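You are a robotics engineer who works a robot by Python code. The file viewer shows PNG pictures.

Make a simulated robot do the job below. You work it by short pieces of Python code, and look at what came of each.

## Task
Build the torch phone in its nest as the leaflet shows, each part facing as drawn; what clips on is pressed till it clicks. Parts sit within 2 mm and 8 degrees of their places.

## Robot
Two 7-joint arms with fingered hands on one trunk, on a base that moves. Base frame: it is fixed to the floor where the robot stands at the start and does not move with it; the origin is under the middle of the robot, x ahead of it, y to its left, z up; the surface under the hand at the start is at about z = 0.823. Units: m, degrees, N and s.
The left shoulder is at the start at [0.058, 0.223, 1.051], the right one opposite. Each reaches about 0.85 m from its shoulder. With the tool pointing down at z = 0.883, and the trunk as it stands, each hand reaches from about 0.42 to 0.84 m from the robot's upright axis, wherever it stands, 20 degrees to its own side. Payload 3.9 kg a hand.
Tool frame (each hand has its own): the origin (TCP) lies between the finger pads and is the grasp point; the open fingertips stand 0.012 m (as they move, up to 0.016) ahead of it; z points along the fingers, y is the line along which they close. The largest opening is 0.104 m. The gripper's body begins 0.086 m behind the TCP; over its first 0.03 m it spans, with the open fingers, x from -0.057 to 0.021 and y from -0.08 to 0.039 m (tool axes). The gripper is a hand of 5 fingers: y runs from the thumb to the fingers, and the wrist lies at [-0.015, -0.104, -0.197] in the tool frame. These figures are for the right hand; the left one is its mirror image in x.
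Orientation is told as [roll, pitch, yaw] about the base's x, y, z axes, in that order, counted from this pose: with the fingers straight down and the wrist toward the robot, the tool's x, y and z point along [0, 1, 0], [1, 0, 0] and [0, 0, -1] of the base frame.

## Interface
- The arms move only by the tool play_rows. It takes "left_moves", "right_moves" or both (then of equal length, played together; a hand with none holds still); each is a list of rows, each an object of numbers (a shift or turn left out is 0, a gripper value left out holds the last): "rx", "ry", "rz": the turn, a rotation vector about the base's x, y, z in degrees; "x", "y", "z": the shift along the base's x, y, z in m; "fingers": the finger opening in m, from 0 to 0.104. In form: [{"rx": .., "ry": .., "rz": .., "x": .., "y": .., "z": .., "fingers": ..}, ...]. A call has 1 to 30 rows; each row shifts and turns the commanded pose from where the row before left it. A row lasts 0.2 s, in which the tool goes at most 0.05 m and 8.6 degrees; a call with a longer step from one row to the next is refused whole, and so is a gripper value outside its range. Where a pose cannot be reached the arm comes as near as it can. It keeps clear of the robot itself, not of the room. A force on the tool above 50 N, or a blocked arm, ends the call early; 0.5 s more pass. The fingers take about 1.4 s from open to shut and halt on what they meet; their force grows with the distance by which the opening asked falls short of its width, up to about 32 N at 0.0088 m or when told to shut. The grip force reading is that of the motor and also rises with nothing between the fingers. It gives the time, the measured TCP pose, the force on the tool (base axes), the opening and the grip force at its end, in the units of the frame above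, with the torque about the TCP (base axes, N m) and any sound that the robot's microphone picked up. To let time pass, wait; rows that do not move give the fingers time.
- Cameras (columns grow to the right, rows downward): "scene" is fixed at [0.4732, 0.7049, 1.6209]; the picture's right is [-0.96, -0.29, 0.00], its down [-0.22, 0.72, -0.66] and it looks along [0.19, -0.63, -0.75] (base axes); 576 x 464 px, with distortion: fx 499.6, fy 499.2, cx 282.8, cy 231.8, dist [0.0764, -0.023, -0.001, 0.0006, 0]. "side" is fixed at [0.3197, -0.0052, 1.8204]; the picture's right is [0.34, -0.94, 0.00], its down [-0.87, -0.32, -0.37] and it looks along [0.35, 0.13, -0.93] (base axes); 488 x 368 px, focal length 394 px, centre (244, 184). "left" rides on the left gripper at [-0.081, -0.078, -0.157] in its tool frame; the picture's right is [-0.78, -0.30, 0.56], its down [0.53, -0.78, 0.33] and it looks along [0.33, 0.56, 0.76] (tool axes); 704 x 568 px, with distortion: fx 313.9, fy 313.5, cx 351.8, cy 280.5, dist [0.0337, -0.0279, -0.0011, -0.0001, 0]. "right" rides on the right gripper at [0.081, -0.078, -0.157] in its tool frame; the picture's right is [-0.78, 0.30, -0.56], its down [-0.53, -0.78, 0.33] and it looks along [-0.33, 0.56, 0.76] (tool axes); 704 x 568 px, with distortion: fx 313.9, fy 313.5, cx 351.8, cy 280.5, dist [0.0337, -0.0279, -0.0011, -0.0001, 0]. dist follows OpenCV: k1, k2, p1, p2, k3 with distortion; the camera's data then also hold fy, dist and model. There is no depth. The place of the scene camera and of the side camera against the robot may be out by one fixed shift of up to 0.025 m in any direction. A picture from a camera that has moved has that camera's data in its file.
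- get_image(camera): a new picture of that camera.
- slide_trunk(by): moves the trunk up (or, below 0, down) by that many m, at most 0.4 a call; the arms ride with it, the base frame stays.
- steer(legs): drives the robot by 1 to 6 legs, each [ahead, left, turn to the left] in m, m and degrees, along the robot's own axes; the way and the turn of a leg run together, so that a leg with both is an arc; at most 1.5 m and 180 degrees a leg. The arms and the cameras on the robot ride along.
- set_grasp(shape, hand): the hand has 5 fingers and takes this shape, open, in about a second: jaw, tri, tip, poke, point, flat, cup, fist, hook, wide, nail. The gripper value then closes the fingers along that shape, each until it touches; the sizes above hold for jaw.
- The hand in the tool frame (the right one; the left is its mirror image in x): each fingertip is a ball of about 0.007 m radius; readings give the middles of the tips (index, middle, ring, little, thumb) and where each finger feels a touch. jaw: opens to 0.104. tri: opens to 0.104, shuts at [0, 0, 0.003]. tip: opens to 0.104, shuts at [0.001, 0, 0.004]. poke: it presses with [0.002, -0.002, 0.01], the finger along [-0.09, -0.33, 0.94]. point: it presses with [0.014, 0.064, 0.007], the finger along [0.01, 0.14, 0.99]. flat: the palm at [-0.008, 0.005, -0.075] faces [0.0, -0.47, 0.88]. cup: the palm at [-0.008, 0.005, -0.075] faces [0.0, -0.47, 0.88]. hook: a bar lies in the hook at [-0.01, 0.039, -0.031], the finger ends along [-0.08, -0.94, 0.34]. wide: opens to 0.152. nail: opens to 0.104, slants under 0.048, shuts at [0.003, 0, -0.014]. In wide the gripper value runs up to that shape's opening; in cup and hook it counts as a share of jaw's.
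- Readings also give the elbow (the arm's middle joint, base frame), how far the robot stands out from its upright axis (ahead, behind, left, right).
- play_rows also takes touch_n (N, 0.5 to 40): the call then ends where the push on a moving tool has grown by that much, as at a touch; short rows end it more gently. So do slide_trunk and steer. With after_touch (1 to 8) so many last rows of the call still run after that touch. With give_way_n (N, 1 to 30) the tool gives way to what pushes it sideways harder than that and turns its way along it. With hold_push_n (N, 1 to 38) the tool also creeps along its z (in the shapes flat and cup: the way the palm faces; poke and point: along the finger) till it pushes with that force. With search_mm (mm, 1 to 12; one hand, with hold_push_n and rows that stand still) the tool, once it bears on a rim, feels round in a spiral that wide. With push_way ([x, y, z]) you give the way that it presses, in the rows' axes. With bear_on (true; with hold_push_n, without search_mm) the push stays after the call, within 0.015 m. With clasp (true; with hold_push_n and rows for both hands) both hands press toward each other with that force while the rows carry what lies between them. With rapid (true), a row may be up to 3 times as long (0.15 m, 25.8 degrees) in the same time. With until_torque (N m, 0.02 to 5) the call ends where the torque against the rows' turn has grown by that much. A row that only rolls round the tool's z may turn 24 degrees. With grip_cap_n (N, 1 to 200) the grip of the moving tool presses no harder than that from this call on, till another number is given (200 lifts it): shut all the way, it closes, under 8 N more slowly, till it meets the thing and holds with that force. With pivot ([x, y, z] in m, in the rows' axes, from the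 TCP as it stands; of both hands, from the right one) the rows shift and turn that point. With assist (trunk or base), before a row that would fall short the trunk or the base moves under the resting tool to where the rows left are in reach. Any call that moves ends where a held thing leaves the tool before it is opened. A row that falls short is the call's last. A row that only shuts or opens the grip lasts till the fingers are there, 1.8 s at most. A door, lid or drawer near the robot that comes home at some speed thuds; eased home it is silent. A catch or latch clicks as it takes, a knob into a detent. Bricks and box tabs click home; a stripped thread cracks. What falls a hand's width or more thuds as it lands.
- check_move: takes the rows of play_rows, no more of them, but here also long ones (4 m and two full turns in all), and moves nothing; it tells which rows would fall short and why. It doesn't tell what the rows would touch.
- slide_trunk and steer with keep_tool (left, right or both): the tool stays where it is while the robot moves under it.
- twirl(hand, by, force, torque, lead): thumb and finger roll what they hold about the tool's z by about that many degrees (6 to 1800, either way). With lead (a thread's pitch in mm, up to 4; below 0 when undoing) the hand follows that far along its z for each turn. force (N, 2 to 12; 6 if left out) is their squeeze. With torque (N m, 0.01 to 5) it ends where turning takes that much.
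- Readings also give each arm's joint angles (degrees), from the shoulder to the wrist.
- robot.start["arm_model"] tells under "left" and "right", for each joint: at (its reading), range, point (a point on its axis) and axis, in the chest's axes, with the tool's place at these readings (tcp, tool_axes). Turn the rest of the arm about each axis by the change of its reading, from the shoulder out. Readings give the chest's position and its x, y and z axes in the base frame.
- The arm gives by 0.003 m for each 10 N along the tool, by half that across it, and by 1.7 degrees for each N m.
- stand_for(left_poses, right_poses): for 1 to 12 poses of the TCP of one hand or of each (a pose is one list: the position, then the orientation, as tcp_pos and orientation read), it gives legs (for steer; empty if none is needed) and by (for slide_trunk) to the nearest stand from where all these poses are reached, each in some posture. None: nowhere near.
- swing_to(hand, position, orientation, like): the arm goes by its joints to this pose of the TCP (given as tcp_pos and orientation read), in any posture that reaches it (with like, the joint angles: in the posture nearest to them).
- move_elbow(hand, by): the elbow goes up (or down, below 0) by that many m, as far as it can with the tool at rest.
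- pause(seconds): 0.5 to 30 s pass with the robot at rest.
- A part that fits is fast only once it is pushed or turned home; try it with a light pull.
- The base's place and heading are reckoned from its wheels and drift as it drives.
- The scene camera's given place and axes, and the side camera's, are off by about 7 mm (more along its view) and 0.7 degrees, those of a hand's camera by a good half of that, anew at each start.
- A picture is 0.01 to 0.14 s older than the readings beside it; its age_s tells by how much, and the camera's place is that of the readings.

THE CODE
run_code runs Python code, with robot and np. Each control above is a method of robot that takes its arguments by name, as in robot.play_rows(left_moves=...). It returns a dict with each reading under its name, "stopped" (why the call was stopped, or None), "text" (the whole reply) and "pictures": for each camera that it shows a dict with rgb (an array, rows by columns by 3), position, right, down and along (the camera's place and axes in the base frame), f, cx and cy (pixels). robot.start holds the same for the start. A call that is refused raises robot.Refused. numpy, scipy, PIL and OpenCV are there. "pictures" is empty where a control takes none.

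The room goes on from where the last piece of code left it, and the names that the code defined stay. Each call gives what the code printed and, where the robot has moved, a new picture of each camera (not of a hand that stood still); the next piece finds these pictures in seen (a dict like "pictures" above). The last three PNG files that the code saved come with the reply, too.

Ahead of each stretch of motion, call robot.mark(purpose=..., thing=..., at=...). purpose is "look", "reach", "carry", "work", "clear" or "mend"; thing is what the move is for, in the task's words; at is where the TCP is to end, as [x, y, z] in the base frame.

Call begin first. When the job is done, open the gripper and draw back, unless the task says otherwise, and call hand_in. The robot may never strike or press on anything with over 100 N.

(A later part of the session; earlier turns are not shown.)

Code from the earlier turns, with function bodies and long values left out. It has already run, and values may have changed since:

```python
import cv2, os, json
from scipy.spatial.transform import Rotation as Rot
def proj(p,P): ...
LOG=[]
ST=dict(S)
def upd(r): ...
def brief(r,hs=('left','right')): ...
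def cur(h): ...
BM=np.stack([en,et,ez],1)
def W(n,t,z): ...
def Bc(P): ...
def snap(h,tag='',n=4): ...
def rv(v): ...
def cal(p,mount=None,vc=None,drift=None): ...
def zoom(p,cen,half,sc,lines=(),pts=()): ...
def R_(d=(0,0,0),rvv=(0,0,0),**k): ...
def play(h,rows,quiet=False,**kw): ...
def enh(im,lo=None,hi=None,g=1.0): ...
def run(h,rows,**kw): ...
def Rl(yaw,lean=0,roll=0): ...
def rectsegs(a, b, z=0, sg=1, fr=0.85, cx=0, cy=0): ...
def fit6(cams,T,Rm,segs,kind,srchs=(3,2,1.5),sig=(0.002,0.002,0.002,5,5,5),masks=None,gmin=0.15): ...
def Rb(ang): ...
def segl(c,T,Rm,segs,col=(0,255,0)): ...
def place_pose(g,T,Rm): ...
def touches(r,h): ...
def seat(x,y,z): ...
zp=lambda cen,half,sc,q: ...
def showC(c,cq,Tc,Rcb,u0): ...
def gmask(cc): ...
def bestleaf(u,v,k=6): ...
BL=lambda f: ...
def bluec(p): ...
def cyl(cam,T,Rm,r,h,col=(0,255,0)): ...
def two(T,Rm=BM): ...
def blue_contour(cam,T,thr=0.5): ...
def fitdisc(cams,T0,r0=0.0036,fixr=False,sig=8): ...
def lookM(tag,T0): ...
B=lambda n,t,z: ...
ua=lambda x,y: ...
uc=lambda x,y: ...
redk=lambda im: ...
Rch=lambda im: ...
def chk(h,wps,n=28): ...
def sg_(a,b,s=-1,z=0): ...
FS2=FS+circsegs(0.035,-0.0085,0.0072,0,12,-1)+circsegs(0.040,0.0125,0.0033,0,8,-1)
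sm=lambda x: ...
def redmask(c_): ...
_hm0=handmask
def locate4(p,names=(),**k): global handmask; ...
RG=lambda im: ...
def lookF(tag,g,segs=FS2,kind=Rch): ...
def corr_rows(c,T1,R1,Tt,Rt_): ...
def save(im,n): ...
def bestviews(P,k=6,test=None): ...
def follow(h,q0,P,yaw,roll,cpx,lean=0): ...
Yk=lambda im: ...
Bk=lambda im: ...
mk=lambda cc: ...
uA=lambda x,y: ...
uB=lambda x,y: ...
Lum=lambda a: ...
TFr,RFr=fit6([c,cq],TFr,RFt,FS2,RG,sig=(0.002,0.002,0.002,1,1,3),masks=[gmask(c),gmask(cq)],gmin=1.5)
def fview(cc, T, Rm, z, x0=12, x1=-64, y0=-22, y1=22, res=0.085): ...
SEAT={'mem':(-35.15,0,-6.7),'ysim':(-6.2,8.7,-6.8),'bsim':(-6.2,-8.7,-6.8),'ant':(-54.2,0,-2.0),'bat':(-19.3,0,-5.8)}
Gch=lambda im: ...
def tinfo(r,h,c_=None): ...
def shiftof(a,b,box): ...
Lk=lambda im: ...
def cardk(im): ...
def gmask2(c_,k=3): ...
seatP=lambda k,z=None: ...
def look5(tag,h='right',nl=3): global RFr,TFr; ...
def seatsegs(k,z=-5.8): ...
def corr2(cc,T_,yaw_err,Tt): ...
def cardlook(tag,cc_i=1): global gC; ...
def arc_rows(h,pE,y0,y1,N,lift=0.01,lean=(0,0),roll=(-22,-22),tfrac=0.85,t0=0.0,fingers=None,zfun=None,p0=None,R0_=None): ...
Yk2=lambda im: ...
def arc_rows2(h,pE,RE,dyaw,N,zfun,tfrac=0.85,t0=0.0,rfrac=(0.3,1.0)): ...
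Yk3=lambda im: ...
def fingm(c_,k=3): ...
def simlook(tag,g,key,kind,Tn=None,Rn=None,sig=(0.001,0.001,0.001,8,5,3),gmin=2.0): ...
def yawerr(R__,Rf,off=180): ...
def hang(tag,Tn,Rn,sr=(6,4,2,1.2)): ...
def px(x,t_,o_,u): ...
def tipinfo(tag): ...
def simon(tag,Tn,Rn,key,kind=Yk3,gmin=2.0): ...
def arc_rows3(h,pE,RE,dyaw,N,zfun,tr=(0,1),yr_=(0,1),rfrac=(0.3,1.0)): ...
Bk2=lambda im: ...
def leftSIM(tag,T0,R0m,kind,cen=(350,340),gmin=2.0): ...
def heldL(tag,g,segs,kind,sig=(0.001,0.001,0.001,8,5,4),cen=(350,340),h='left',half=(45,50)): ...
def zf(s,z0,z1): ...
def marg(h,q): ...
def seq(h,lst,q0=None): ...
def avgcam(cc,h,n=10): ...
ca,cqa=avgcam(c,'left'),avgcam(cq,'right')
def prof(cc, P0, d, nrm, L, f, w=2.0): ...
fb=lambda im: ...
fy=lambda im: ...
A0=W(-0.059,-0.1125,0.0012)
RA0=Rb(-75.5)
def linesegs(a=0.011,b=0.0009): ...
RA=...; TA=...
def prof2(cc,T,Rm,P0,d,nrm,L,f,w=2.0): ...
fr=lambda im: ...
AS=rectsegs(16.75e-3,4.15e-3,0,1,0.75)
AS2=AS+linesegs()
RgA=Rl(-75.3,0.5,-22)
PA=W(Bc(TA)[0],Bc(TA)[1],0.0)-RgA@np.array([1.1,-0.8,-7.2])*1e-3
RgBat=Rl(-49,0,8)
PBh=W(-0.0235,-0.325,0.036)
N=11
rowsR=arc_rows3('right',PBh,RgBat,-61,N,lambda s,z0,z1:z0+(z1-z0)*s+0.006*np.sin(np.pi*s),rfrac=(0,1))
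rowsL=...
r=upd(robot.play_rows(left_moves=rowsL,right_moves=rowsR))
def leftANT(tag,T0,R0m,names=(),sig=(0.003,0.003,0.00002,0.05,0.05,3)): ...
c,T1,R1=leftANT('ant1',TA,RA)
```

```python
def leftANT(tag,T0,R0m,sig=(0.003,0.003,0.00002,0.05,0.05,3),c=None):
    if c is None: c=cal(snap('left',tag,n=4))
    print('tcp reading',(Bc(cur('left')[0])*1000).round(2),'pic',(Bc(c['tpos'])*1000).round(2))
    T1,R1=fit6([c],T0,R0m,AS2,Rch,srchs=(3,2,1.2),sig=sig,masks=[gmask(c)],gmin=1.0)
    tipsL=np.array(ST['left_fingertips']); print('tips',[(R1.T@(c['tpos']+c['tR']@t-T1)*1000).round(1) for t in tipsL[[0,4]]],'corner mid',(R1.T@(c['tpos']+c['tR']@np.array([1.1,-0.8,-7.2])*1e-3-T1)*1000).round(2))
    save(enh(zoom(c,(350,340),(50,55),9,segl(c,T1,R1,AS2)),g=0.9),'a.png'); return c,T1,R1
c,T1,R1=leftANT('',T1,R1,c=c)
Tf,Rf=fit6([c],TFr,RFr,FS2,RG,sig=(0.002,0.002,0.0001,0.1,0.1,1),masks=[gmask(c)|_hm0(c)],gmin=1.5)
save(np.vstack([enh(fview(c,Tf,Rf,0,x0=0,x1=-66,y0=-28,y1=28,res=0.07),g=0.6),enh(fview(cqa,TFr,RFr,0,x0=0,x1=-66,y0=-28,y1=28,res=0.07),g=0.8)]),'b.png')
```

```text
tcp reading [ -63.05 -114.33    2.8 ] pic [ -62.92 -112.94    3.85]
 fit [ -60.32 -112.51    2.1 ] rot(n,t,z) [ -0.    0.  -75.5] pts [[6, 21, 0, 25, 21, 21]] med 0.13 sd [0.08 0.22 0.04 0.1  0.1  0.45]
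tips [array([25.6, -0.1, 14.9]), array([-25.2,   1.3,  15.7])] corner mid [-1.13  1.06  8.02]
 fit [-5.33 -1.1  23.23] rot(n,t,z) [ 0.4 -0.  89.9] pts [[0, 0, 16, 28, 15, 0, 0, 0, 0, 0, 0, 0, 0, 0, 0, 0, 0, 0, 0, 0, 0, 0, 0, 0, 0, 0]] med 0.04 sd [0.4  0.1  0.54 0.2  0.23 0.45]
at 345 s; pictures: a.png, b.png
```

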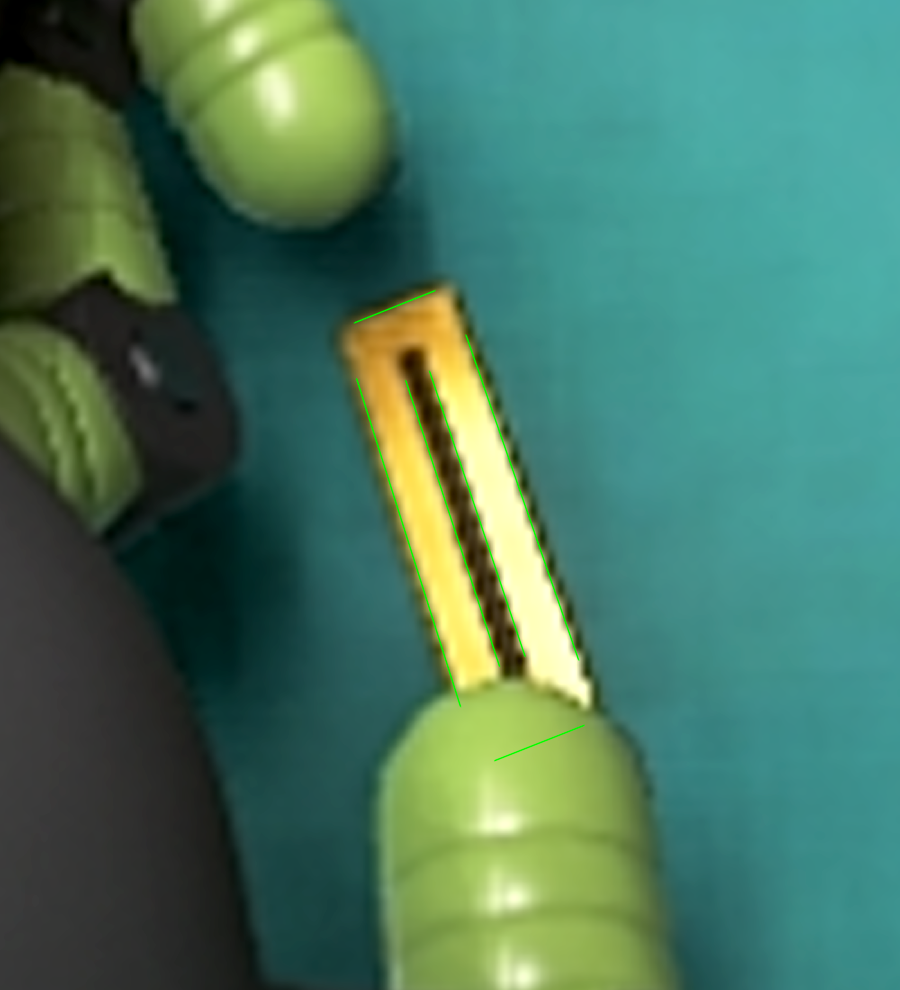

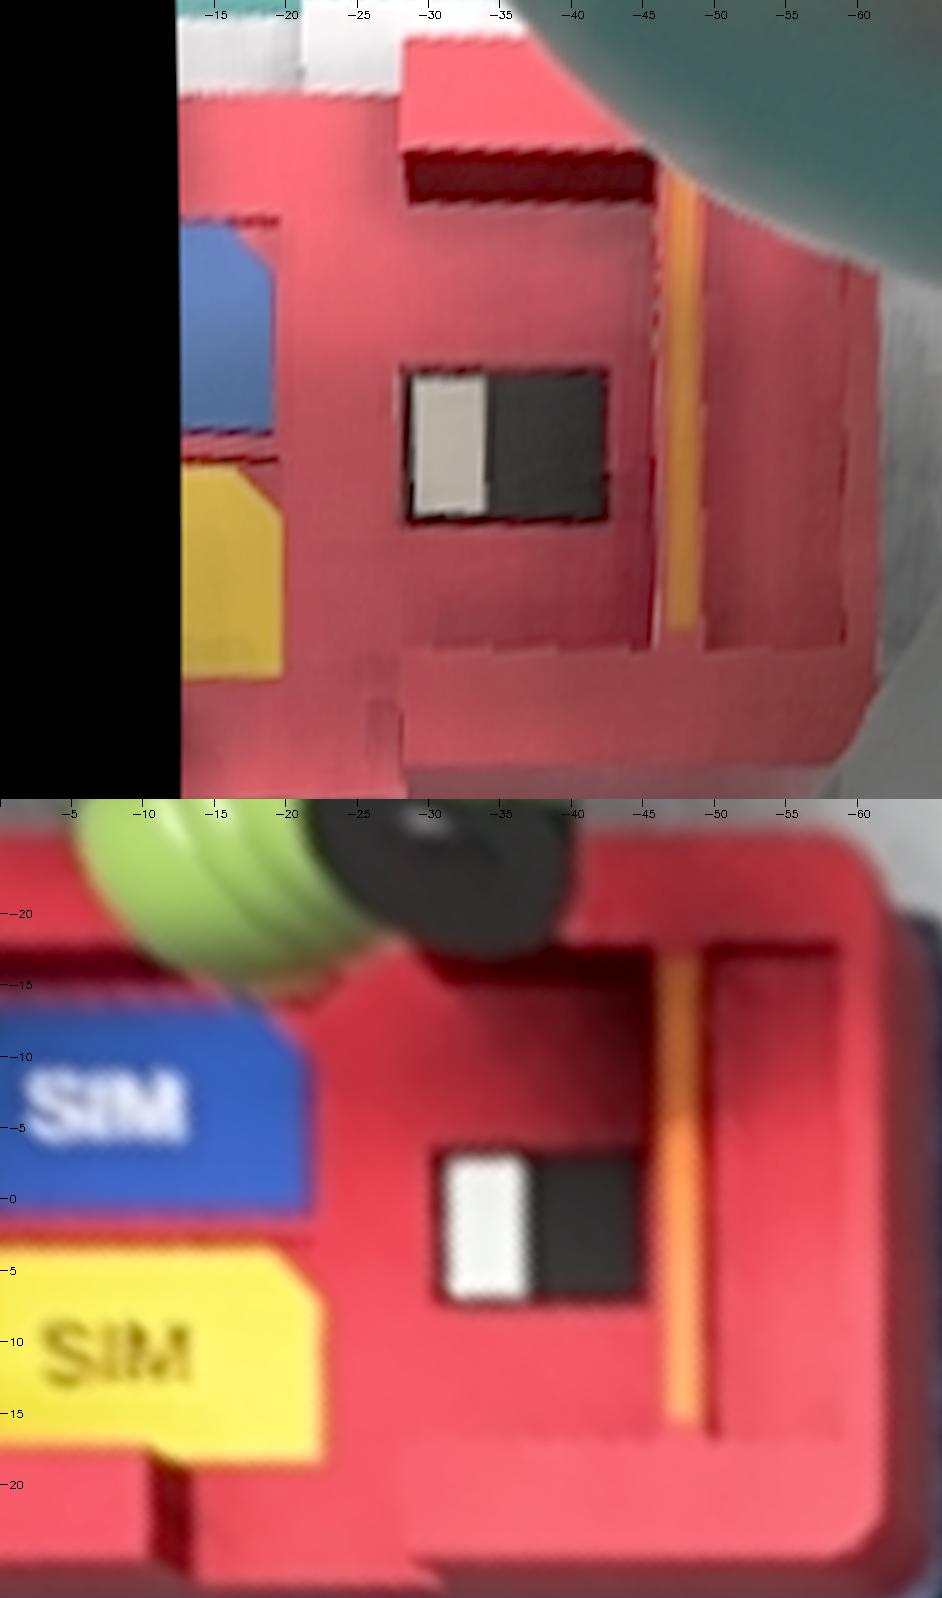

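```python
robot.mark(purpose='reach',thing='antenna strip',at=[float(x) for x in PA])
d=R1@np.array([0.9,-0.8,0])*1e-3
r=play('left',[R_(d*0.6+[0,0,-0.0025]),R_(d*0.4+[0,0,-0.0025]),R_([0,0,-0.0012])],touch_n=3)
c,T1,R1=leftANT('ant2',T1,R1)
```

```text
t=346.6 stopped=None
 left p=[0.5352, 0.0133, 0.8209] o=[-21.7, -0.6, -97.7] F=[0.0, -0.2, 0.6] T=[0.04, 0.02, -0.01] gap=0.0352 gf=0.0 q=[96.4, 12.5, -94.8, 78.1, 118.7, -51.4, -15.3]
 left joints allow a turn about the tool's z of: [60.0, -110.0]
 bench [ -64.1 -113.9   -2.1] tips [[-2.5, 26.0, -12.8], [-1.5, -24.8, -14.7]]
tcp reading [ -64.09 -113.9    -2.1 ] pic [ -62.96 -114.14   -1.16]
 fit [ -59.87 -112.16    2.1 ] rot(n,t,z) [ -0.    0.  -75.4] pts [[6, 23, 0, 25, 21, 21]] med 0.11 sd [0.06 0.17 0.04 0.1  0.1  0.41]
tips [array([27. , -1. ,  9.8]), array([-23.8,   0.5,  10.7])] corner mid [0.26 0.2  3.02]
at 347 s; pictures: scene, left, side, a.png
```

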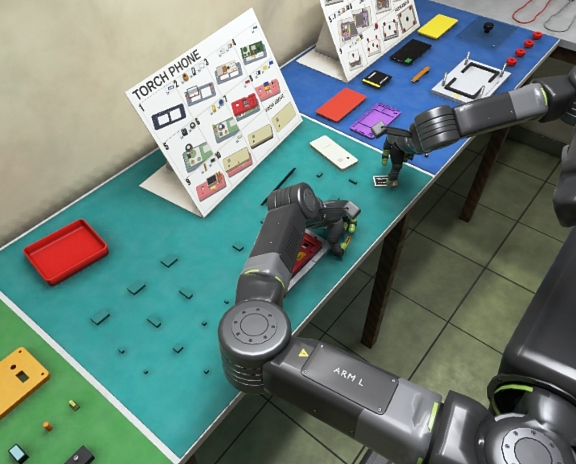

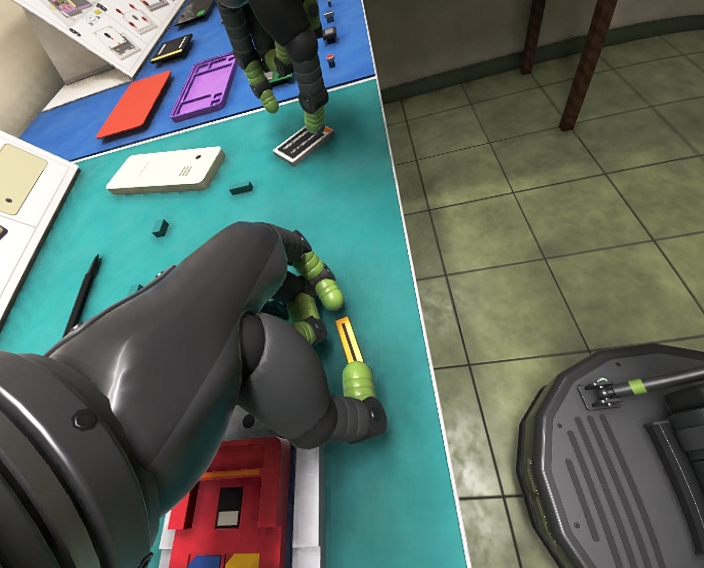

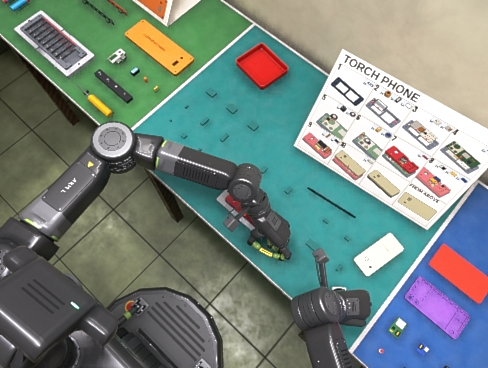

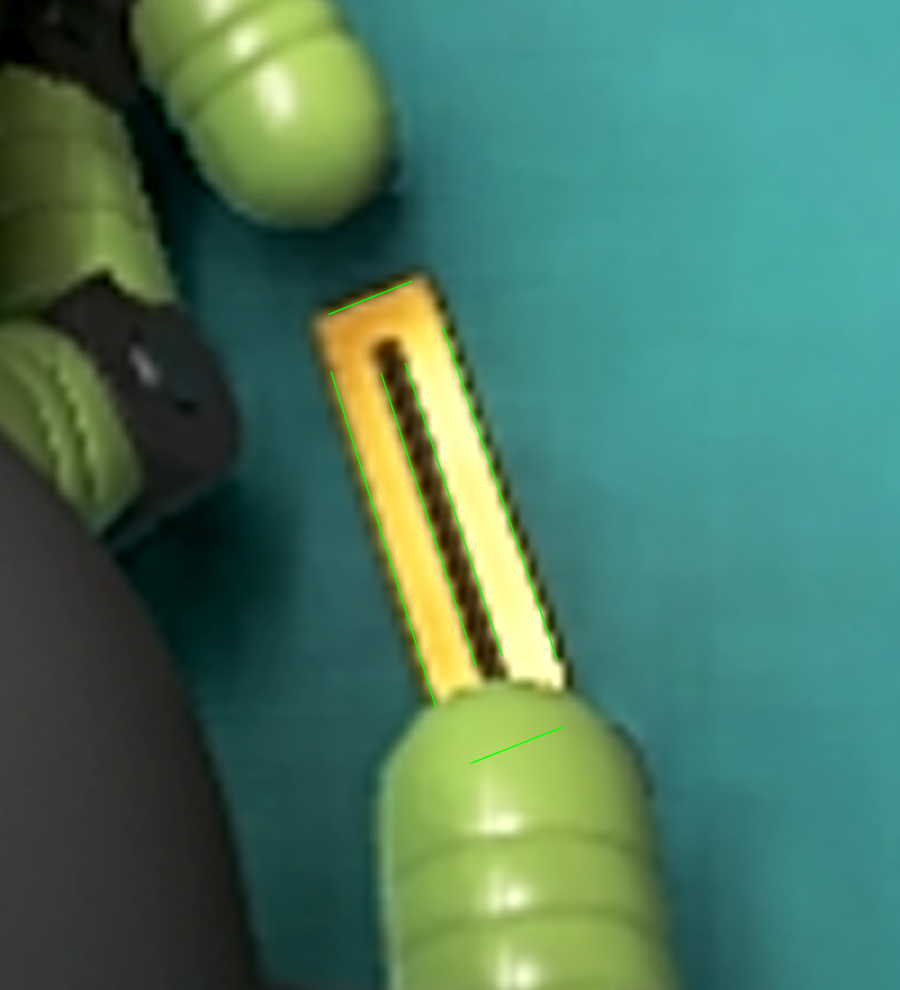

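```python
r=play('left',[R_([0,0,-0.0015])]+[R_([0,0,-0.0007]) for _ in range(8)],touch_n=3); tinfo(r,'left')
c,T1,R1=leftANT('ant3',T1,R1)
tc=touches(r,'left')
for i in (0,4):
    if tc[i]: print(i,(R1.T@(c['tpos']+c['tR']@np.array(tc[i])-T1)*1000).round(1))
```

```text
t=349.0 stopped=stopped in row 9 (left hand): the force on the tool changed by as much as was asked; the commanded pose now lies on the row's line, as far along as the tool got
 left p=[0.5347, 0.0115, 0.8174] o=[-21.7, -0.5, -97.7] F=[-0.3, 0.2, 1.9] T=[0.07, 0.0, 0.02] gap=0.0343 gf=0.1 q=[95.9, 12.2, -94.8, 77.6, 118.4, -51.4, -15.5]
 left_touch: [-, -, -, -, [0.0022, -0.0277, -0.0065]] | left joints allow a turn about the tool's z of: [60.0, -110.0] | stopped in row 9 (left hand): the force on the tool changed by as much as was asked; the commanded pose now lies on the row's line, as far along as the tool got
 bench [ -63.9 -115.8   -5.6] tips [[-2.0, 23.3, -14.2], [-1.5, -26.3, -14.8]]
 finger 4 tool [  2.2 -27.7  -6.5] rel tip [ 3.7 -1.4  8.3] bench [-66.7 -87.8  -0.6]
 tips bench [[-54.7, -137.3, 8.5], [-66.7, -89.2, 8.5]]
tcp reading [ -63.87 -115.75   -5.6 ] pic [ -62.77 -115.87   -5.21]
 fit [ -60.34 -113.06    2.1 ] rot(n,t,z) [ -0.    0.  -75.4] pts [[6, 24, 0, 26, 23, 23]] med 0.09 sd [0.06 0.19 0.04 0.1  0.1  0.35]
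tips [array([25.3,  0.4,  6.8]), array([-24.3,   0.9,   6.7])] corner mid [ 1.24  0.63 -1.04]
4 [-25.7   1.3  -2.3]
at 349 s; pictures: scene, left, side, a.png
```

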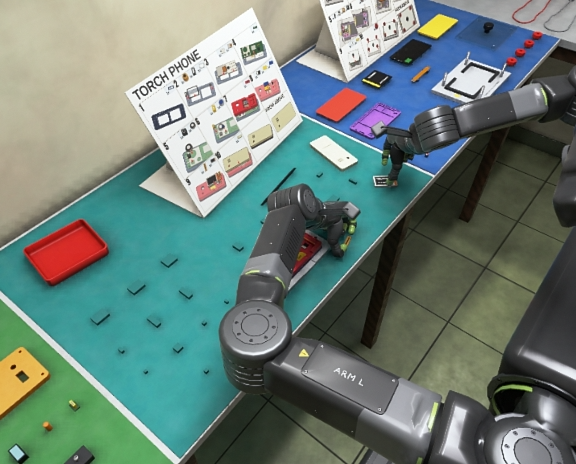

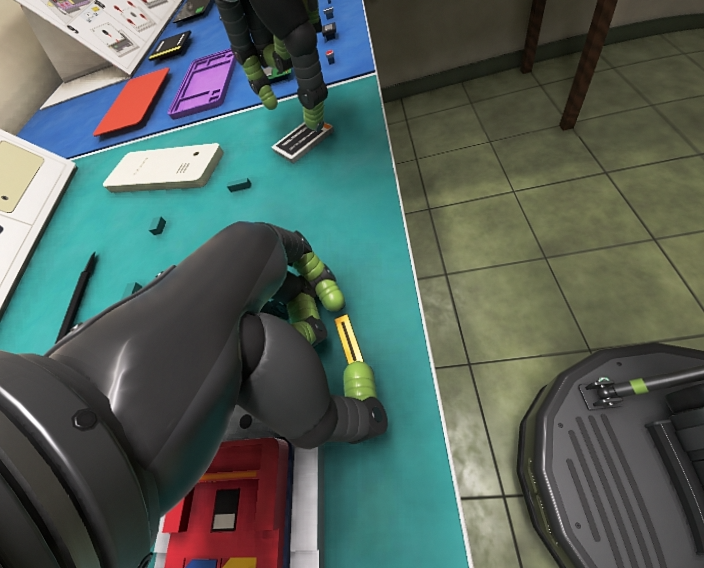

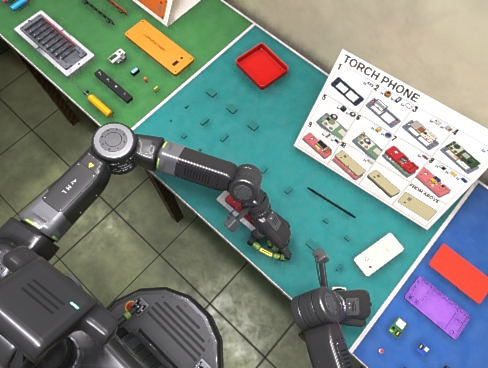

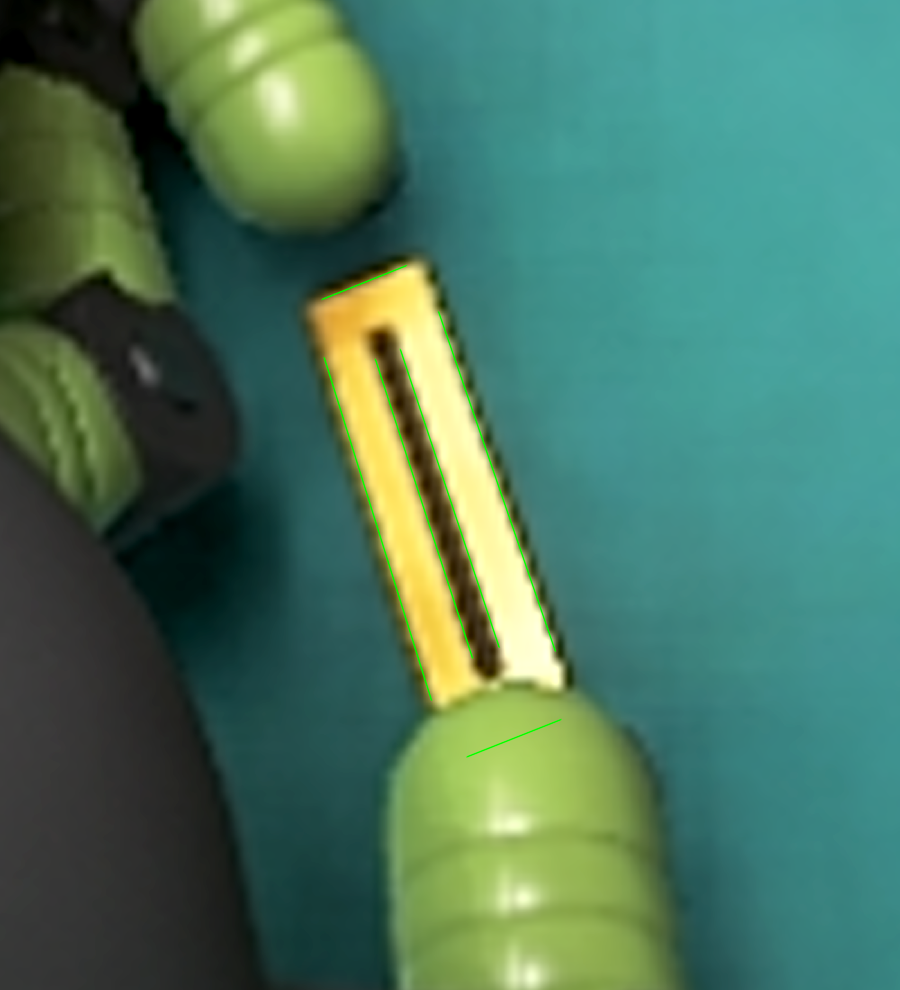

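```python
Rc_=cur('left')[1]; hx=np.cross(Rc_[:,1],[0,0,1.]); hx/=np.linalg.norm(hx)
sg=1 if (rv(np.radians(1.0)*hx)@Rc_[:,1])[2]<Rc_[2,1] else -1
r=play('left',[R_([0,0,-0.0003],sg*1.0*hx),R_(),R_(fingers=0.0),R_(),R_()],grip_cap_n=3.5,hold_push_n=3.8,push_way=[0,0,-1]); tinfo(r,'left')
c,T1,R1=leftANT('ant4',T1,R1)
tc=touches(r,'left')
for i in (0,4):
    if tc[i]: print(i,(R1.T@(c['tpos']+c['tR']@np.array(tc[i])-T1)*1000).round(1))
```

```text
t=350.7 stopped=None
 left p=[0.536, 0.0116, 0.8167] o=[-21.6, 0.8, -97.8] F=[0.5, 1.7, 2.9] T=[0.01, 0.0, 0.05] gap=0.0285 gf=3.9 q=[96.3, 11.6, -95.1, 77.0, 118.2, -52.4, -14.9]
 left_touch: [[-0.0002, 0.0176, -0.0078], -, -, -, [-0.003, -0.0193, -0.0084]] | left joints allow a turn about the tool's z of: [60.0, -110.0]
 bench [ -62.7 -115.2   -6.3] tips [[-2.6, 21.5, -13.9], [-2.5, -23.0, -15.3]]
 finger 0 tool [-0.2 17.6 -7.8] rel tip [ 2.4 -3.9  6.1] bench [ -55.6 -131.6    0.8]
 finger 4 tool [ -3.  -19.3  -8.4] rel tip [-0.5  3.7  6.9] bench [-67.3 -96.5   2.9]
 tips bench [[-54.6, -135.5, 7.3], [-65.3, -92.3, 9.2]]
tcp reading [ -62.7  -115.16   -6.3 ] pic [ -62.43 -114.36   -5.72]
 fit [ -60.08 -112.99    2.1 ] rot(n,t,z) [ -0.    0.  -74.6] pts [[0, 22, 0, 25, 21, 21]] med 0.11 sd [1.6  5.79 0.04 0.1  0.1  0.42]
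tips [array([22.4, -0.2,  5.8]), array([-22.1,   1. ,   7.6])] corner mid [ 0.02  1.06 -1.51]
0 [18.4 -0.1 -0.7]
4 [-18.5  -2.1   1.4]
at 351 s; pictures: scene, left, side, a.png
```

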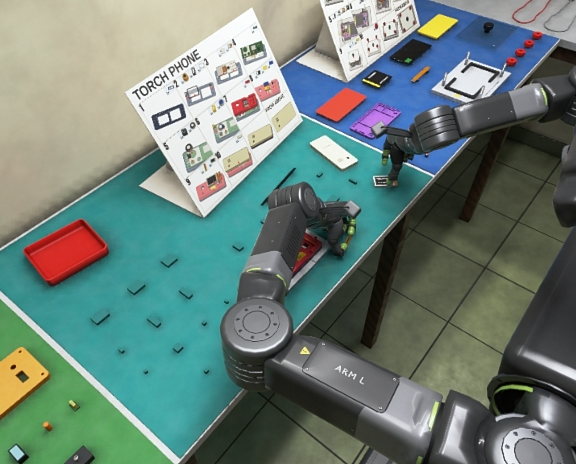

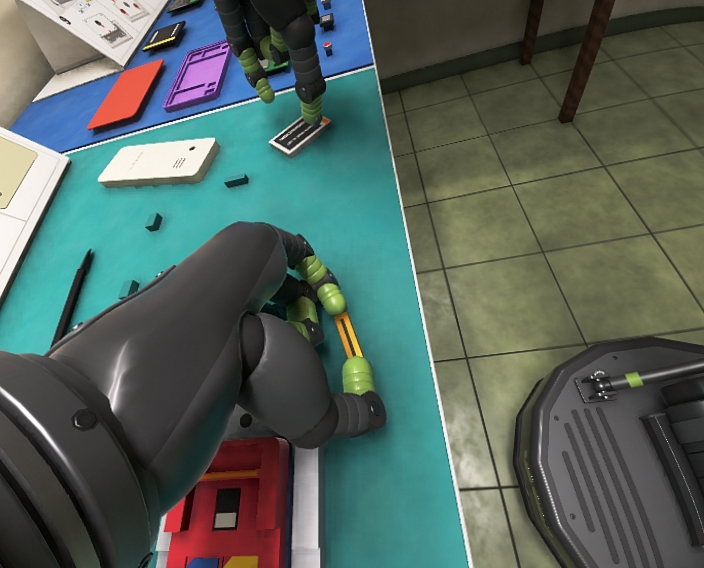

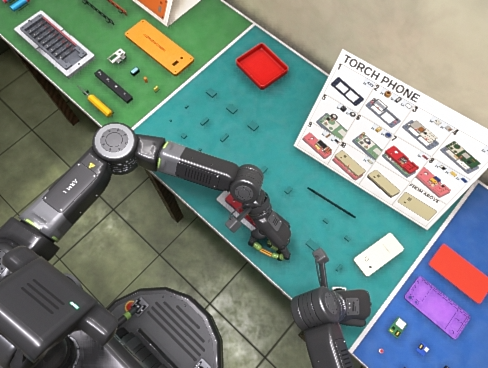

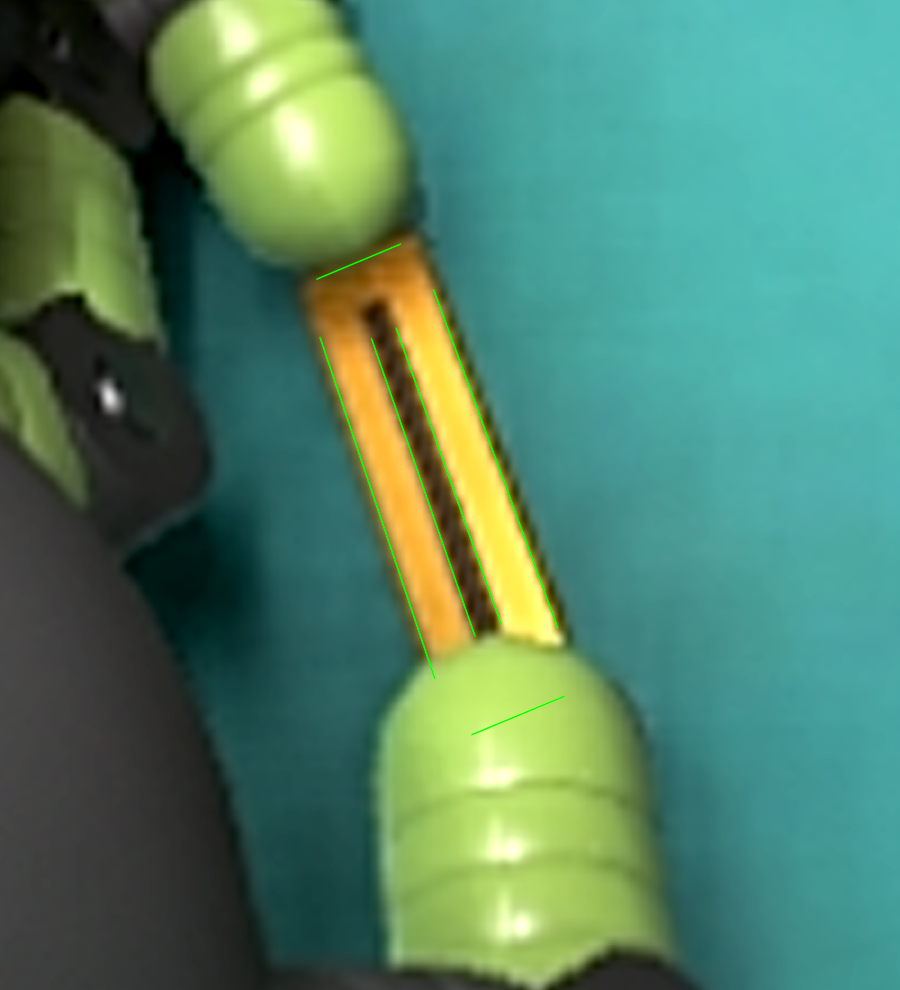

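```python
AS3=AS2+[(np.array([0.01275,-0.0003,0]),np.array([0.01275,0.0003,0]),1)]
xe=prof2(c,T1,R1,(12.75,0,0),(0,1,0),(1,0,0),0.6,fr); c3=cal(LOG[-2]); 
T3,R3=fit6([c3],T1,R1,AS2,Rch,srchs=(3,2,1.2),sig=(0.003,0.003,0.00002,0.05,0.05,3),masks=[gmask(c3)],gmin=1.0); xe3=prof2(c3,T3,R3,(12.75,0,0),(0,1,0),(1,0,0),0.6,fr); print('line end',xe,'ref',xe3)
T1=T1+R1[:,0]*(xe-xe3)*1e-3; XE=xe3
gA0=(c['tR'].T@(T1-c['tpos']),c['tR'].T@R1); print(gA0[0]*1000)
robot.mark(purpose='carry',thing='antenna strip',at=[float(x) for x in seatP('ant',-6)])
r=play('left',[R_([0,0,0.002]),R_([0,0,0.003]),R_()],grip_cap_n=2.6); tinfo(r,'left')
p=snap('left','ant5',n=4); c=cal(p); Tn=c['tpos']+c['tR']@gA0[0]; Rn=c['tR']@gA0[1]
T2,R2=fit6([c],Tn,Rn,AS3,Rch,srchs=(3,2,1.2),sig=(0.001,0.001,0.001,10,3,4),masks=[gmask(c)],gmin=1.0); print('rigid',(Bc(Tn)*1000).round(2),Rot.from_matrix(BM.T@Rn).as_euler('xyz',degrees=True).round(1))
save(enh(zoom(c,(350,340),(50,55),9,segl(c,T2,R2,AS3)+segl(c,Tn,Rn,AS,(255,0,0))),g=0.9),'a.png')
```

```text
fit [ -60.34 -113.06    2.09] rot(n,t,z) [ -0.    0.  -75.4] pts [[6, 24, 0, 26, 23, 23]] med 0.1 sd [0.06 0.19 0.04 0.1  0.1  0.36]
line end 0.72 ref 0.29
[-0.4431 -0.4004 -8.2213]
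t=351.6 stopped=None
 left p=[0.5355, 0.0127, 0.8204] o=[-21.6, 0.8, -97.7] F=[0.1, -0.3, 0.2] T=[0.0, 0.02, -0.03] gap=0.0282 gf=3.0 q=[96.6, 11.8, -94.9, 77.4, 118.2, -52.5, -14.4]
 left_touch: [[0.0004, 0.0172, -0.0083], -, -, -, [-0.0024, -0.0177, -0.0082]] | left joints allow a turn about the tool's z of: [60.0, -110.0]
 bench [ -63.6 -114.3   -2.6] tips [[-2.6, 21.5, -13.9], [-2.5, -23.0, -15.3]]
 finger 0 tool [ 0.4 17.2 -8.3] rel tip [ 3.  -4.3  5.6] bench [ -55.9 -130.2    4.7]
 finger 4 tool [ -2.4 -17.7  -8.2] rel tip [0.1 5.3 7.1] bench [-67.3 -97.1   6.2]
 tips bench [[-55.4, -134.6, 11.0], [-66.2, -91.5, 12.9]]
 fit [ -60.19 -113.48    5.12] rot(n,t,z) [ -1.8  -3.  -75.9] pts [[0, 23, 0, 26, 21, 22, 2]] med 0.08 sd [ 0.47  1.31  1.67 11.48  5.1   1.58]
rigid [ -60.47 -113.5     5.27] [ -0.    0.  -74.5]
at 352 s; pictures: scene, left, side, a.png
```

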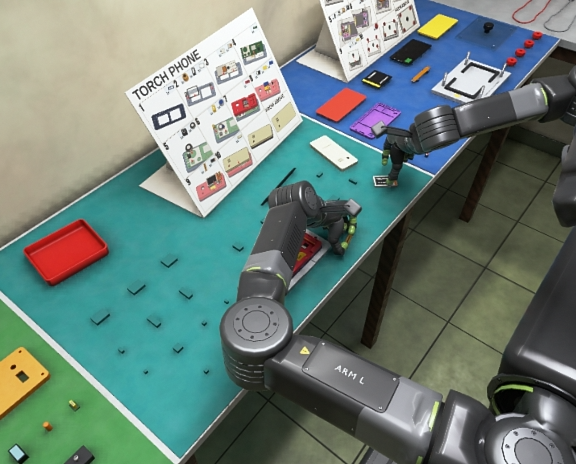

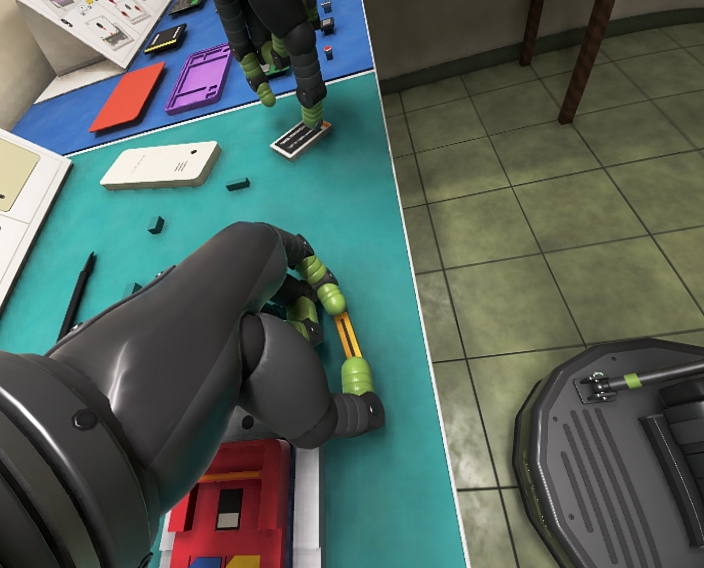

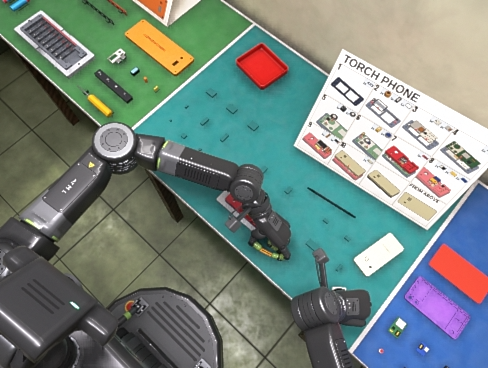

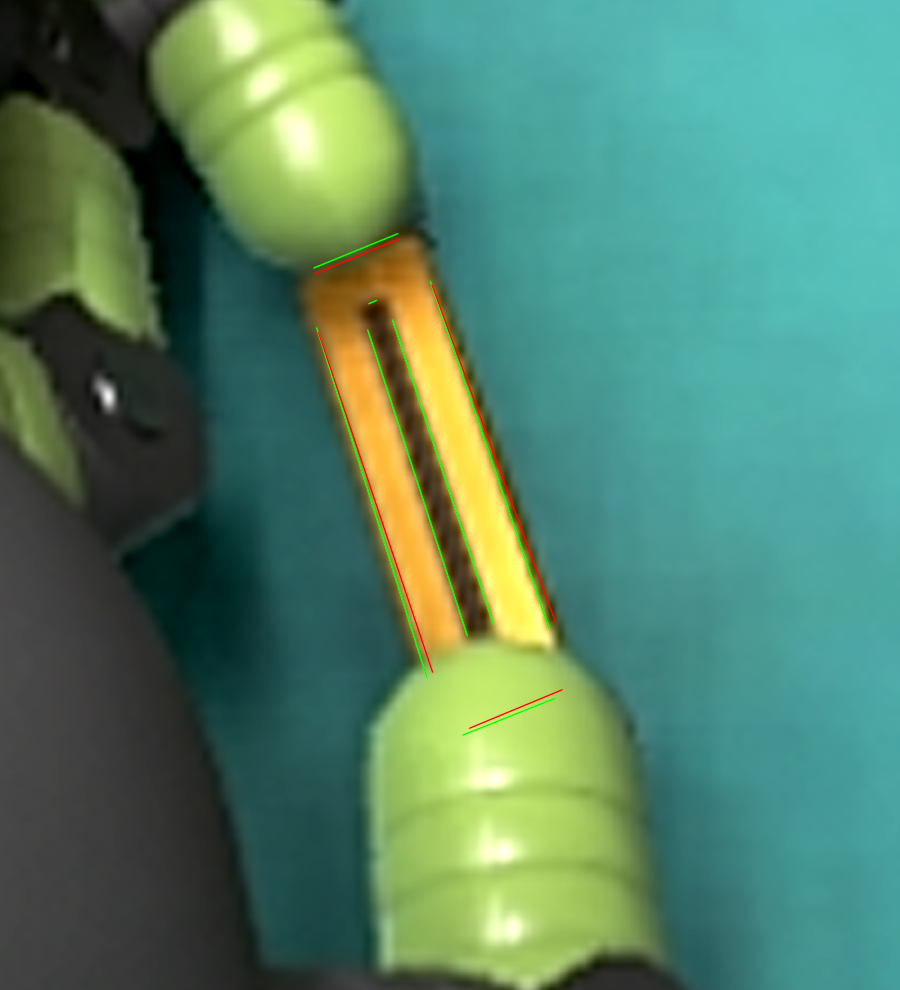

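```python
AS3=AS2+[(np.array([0.01304,-0.0003,0]),np.array([0.01304,0.0003,0]),1)]
T2,R2=fit6([c],Tn,Rn,AS3,Rch,srchs=(3,2,1.2),sig=(0.001,0.001,0.0001,1,0.5,4),masks=[gmask(c)],gmin=1.0)
gA=(c['tR'].T@(T2-c['tpos']),c['tR'].T@R2); print(gA[0]*1000)
SEAT['ant']=(-54.25,-0.1,-2.0)
Rt_=RFr@rv([0,0,-np.pi/2]); Tt=seatP('ant',7.5)
pE,RE=place_pose(gA,Tt,Rt_); dy=Rot.from_matrix(RE@cur('left')[1].T).as_rotvec(degrees=True); print(Bc(pE)*1000,dy)
rows=arc_rows3('left',pE,RE,dy[2],14,lambda s,z0,z1:z0+(z1+0.002-z0)*sm(np.clip(s/0.42,0,1))-0.002*sm(np.clip((s-0.7)/0.3,0,1)),tr=(0.3,1),yr_=(0.1,1))
p,R=cur('left')
for x in rows:
    p=p+[x['x'],x['y'],x['z']]; print((Bc(p)*1000).round(0),end=' ')
r=run('left',rows); tinfo(r,'left')
def antlook(tag,g=None,Tn=None,Rn=None,sig=(0.001,0.001,0.0001,1,0.5,4),segs=None):
    segs=segs or AS3
    p=snap('left',tag,n=5); c=locate4(p,['scrR'])
    Tf,Rf=fit6([c],TFr,RFr,FS2,RG,sig=(0.001,0.001,0.0001,0.1,0.1,1),masks=[gmask(c)|_hm0(c)],gmin=1.5)
    if g is not None: Tn=c['tpos']+c['tR']@g[0]; Rn=c['tR']@g[1]
    T_,R__=fit6([c],Tn,Rn,segs,lambda im: im[...,1],srchs=(3,2,1.2),sig=sig,masks=[gmask(c)],gmin=1.0)
    print('prior',(Rf.T@(Tn-Tf)*1000).round(2),'fit',(Rf.T@(T_-Tf)*1000).round(2),'yawerr',round(yawerr(R__,Rf,-90),2),'seat',SEAT['ant'])
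    save(enh(zoom(c,(350,340),(55,55),9,segl(c,T_,R__,segs)+segl(c,Tf,Rf,seatsegs('ant',0),(0,255,255))+segl(c,Tf,Rf,FS2,(255,255,0))),g=0.8),'a.png')
    return c,Tf,Rf,T_,R__
c,Tf,Rf,T_,R__=antlook('ant6',gA)
```

```text
fit [ -60.21 -113.44    5.26] rot(n,t,z) [ -0.1  -0.1 -75.6] pts [[0, 23, 0, 25, 21, 22, 2]] med 0.07 sd [0.11 0.37 0.2  2.   1.03 0.44]
[-0.1993 -0.3904 -8.3092]
[ -4.6746 -58.0645  23.4754] [ 0.4154  0.1196 75.2404]
max step 6.7 0.012
[ -64. -114.   -2.] [ -64. -114.    1.] [ -64. -114.    8.] [ -64. -114.   16.] [ -62. -112.   23.] [ -56. -107.   25.] [ -49. -101.   25.] [-41. -93.  25.] [-33. -85.  25.] [-25. -77.  25.] [-17. -70.  25.] [-11. -64.  24.] [ -6. -60.  24.] [ -5. -58.  23.] t=354.9 stopped=None
 left p=[0.6116, 0.0412, 0.846] o=[-21.7, 0.7, -22.4] F=[-0.3, 0.0, 1.2] T=[0.0, -0.01, 0.0] gap=0.0282 gf=2.5 q=[118.6, 16.8, -116.0, 105.6, 57.6, -49.4, 114.1]
 left_touch: [[-0.0001, 0.0156, -0.008], -, -, -, [-0.0018, -0.017, -0.0094]] | left joints allow a turn about the tool's z of: [250.0, -130.0]
 bench [ -4.2 -58.9  23. ] tips [[-2.6, 21.5, -13.9], [-2.5, -23.0, -15.3]]
 finger 0 tool [-0.1 15.6 -8. ] rel tip [ 2.5 -5.9  5.9] bench [ 11.5 -56.   30.3]
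 finger 4 tool [ -1.8 -17.   -9.4] rel tip [0.7 6.  5.9] bench [-21.1 -57.1  32.6]
 tips bench [[17.5, -56.1, 36.6], [-27.0, -55.6, 38.4]]
locate3 ['scrR'] 138 [-0.24  0.57 -0.1  -0.02 -0.01  0.05] sd [0.1  0.06 0.33] lm res [0.3 0. ] tcp [ -4.04 -57.96  24.6 ]
 fit [-4.44 -1.4  23.78] rot(n,t,z) [ 0.4 -0.  89.9] pts [[0, 19, 0, 37, 3, 0, 0, 0, 0, 0, 0, 0, 0, 0, 0, 0, 0, 0, 0, 0, 0, 0, 0, 0, 0, 0]] med 0.05 sd [0.15 0.07 0.21 0.23 0.21 0.27]
 fit [ -4.47 -55.14  32.4 ] rot(n,t,z) [-0.4 -0.2  0. ] pts [[0, 20, 0, 24, 21, 22, 2]] med 0.25 sd [0.33 0.08 0.2  2.13 1.   0.67]
prior [-53.66  -0.15   8.66] fit [-53.73  -0.04   8.66] yawerr 0.16 seat (-54.25, -0.1, -2.0)
at 355 s; pictures: scene, left, side, a.png
```

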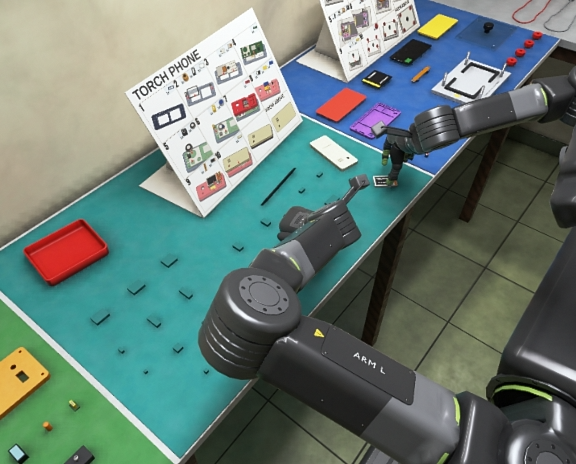

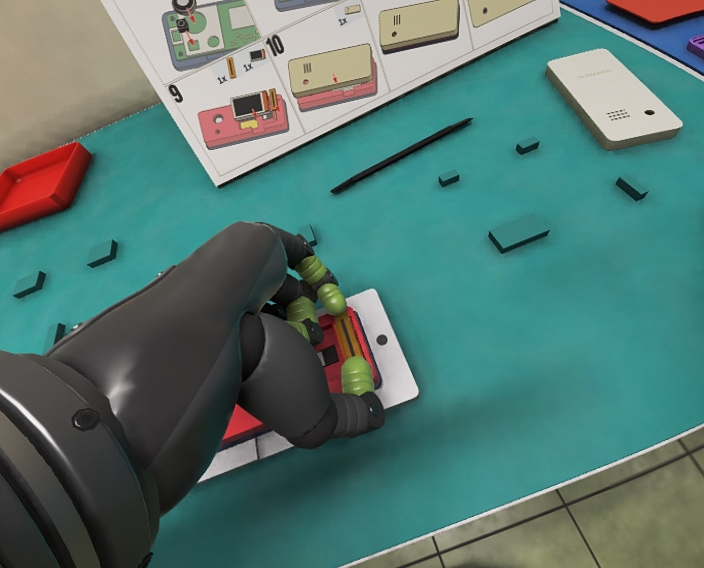

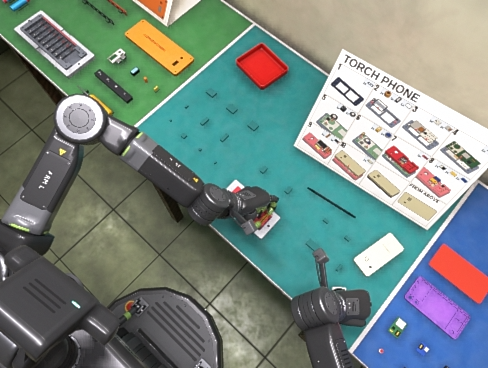

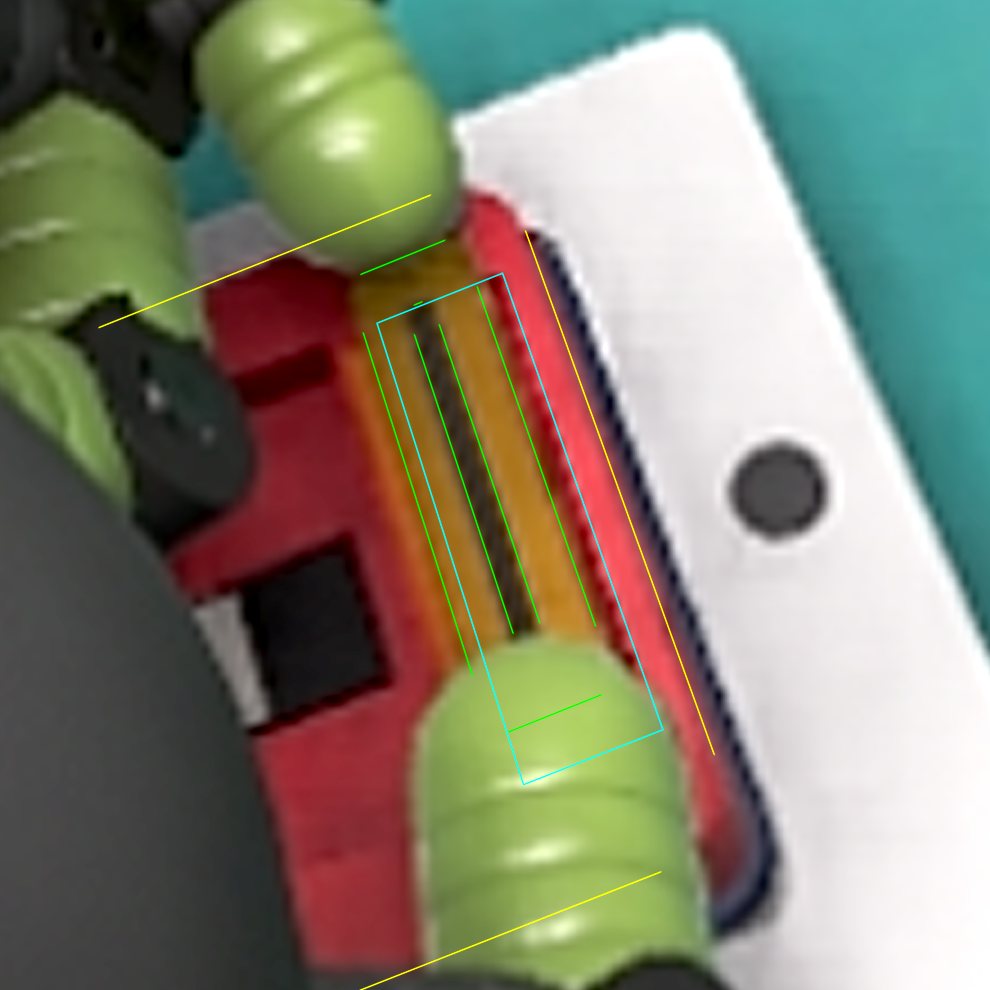

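```python
gA=(c['tR'].T@(T_-c['tpos']),c['tR'].T@R__)
r=play('left',[R_(B(0.05,-0.3,-2.2)),R_(B(0,-0.15,-2.0)),R_(B(0,0,-1.0)),R_(B(0,0,-0.5)),R_()],touch_n=2.5); tinfo(r,'left')
c,Tf,Rf,T_,R__=antlook('ant7',gA)
```

```text
t=356.1 stopped=None
 left p=[0.6118, 0.0406, 0.8416] o=[-21.6, 0.6, -22.4] F=[-0.3, -0.5, 1.3] T=[-0.01, 0.01, 0.01] gap=0.0285 gf=2.1 q=[117.7, 16.5, -116.2, 105.3, 56.6, -49.4, 114.5]
 left_touch: [[0.0002, 0.0177, -0.0076], -, -, -, [-0.0028, -0.0177, -0.0074]] | left joints allow a turn about the tool's z of: [360.0, -130.0]
 bench [ -3.8 -59.4  18.6] tips [[-2.6, 21.5, -13.9], [-2.5, -23.0, -15.3]]
 finger 0 tool [ 0.2 17.7 -7.6] rel tip [ 2.8 -3.8  6.3] bench [ 14.  -56.3  25.4]
 finger 4 tool [ -2.8 -17.7  -7.4] rel tip [-0.3  5.3  7.9] bench [-21.4 -59.3  26.7]
 tips bench [[17.9, -56.6, 32.3], [-26.6, -56.1, 34.0]]
locate3 ['scrR'] 130 [ 0.28  0.55  0.19 -0.02 -0.02  0.  ] sd [0.1  0.06 0.33] lm res [0.3 0. ] tcp [ -3.67 -58.89  18.48]
 fit [-4.44 -1.44 23.79] rot(n,t,z) [ 0.4 -0.  89.9] pts [[0, 16, 0, 36, 1, 0, 0, 0, 0, 0, 0, 0, 0, 0, 0, 0, 0, 0, 0, 0, 0, 0, 0, 0, 0, 0]] med 0.05 sd [0.15 0.07 0.2  0.2  0.2  0.32]
 fit [ -4.12 -55.86  26.27] rot(n,t,z) [-4.7 -0.2  0.1] pts [[0, 23, 0, 25, 21, 22, 2]] med 0.1 sd [0.36 0.06 0.2  4.47 1.   0.46]
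prior [-54.64  -0.45   2.5 ] fit [-54.42  -0.43   2.5 ] yawerr 0.2 seat (-54.25, -0.1, -2.0)
at 356 s; pictures: scene, left, side, a.png
```

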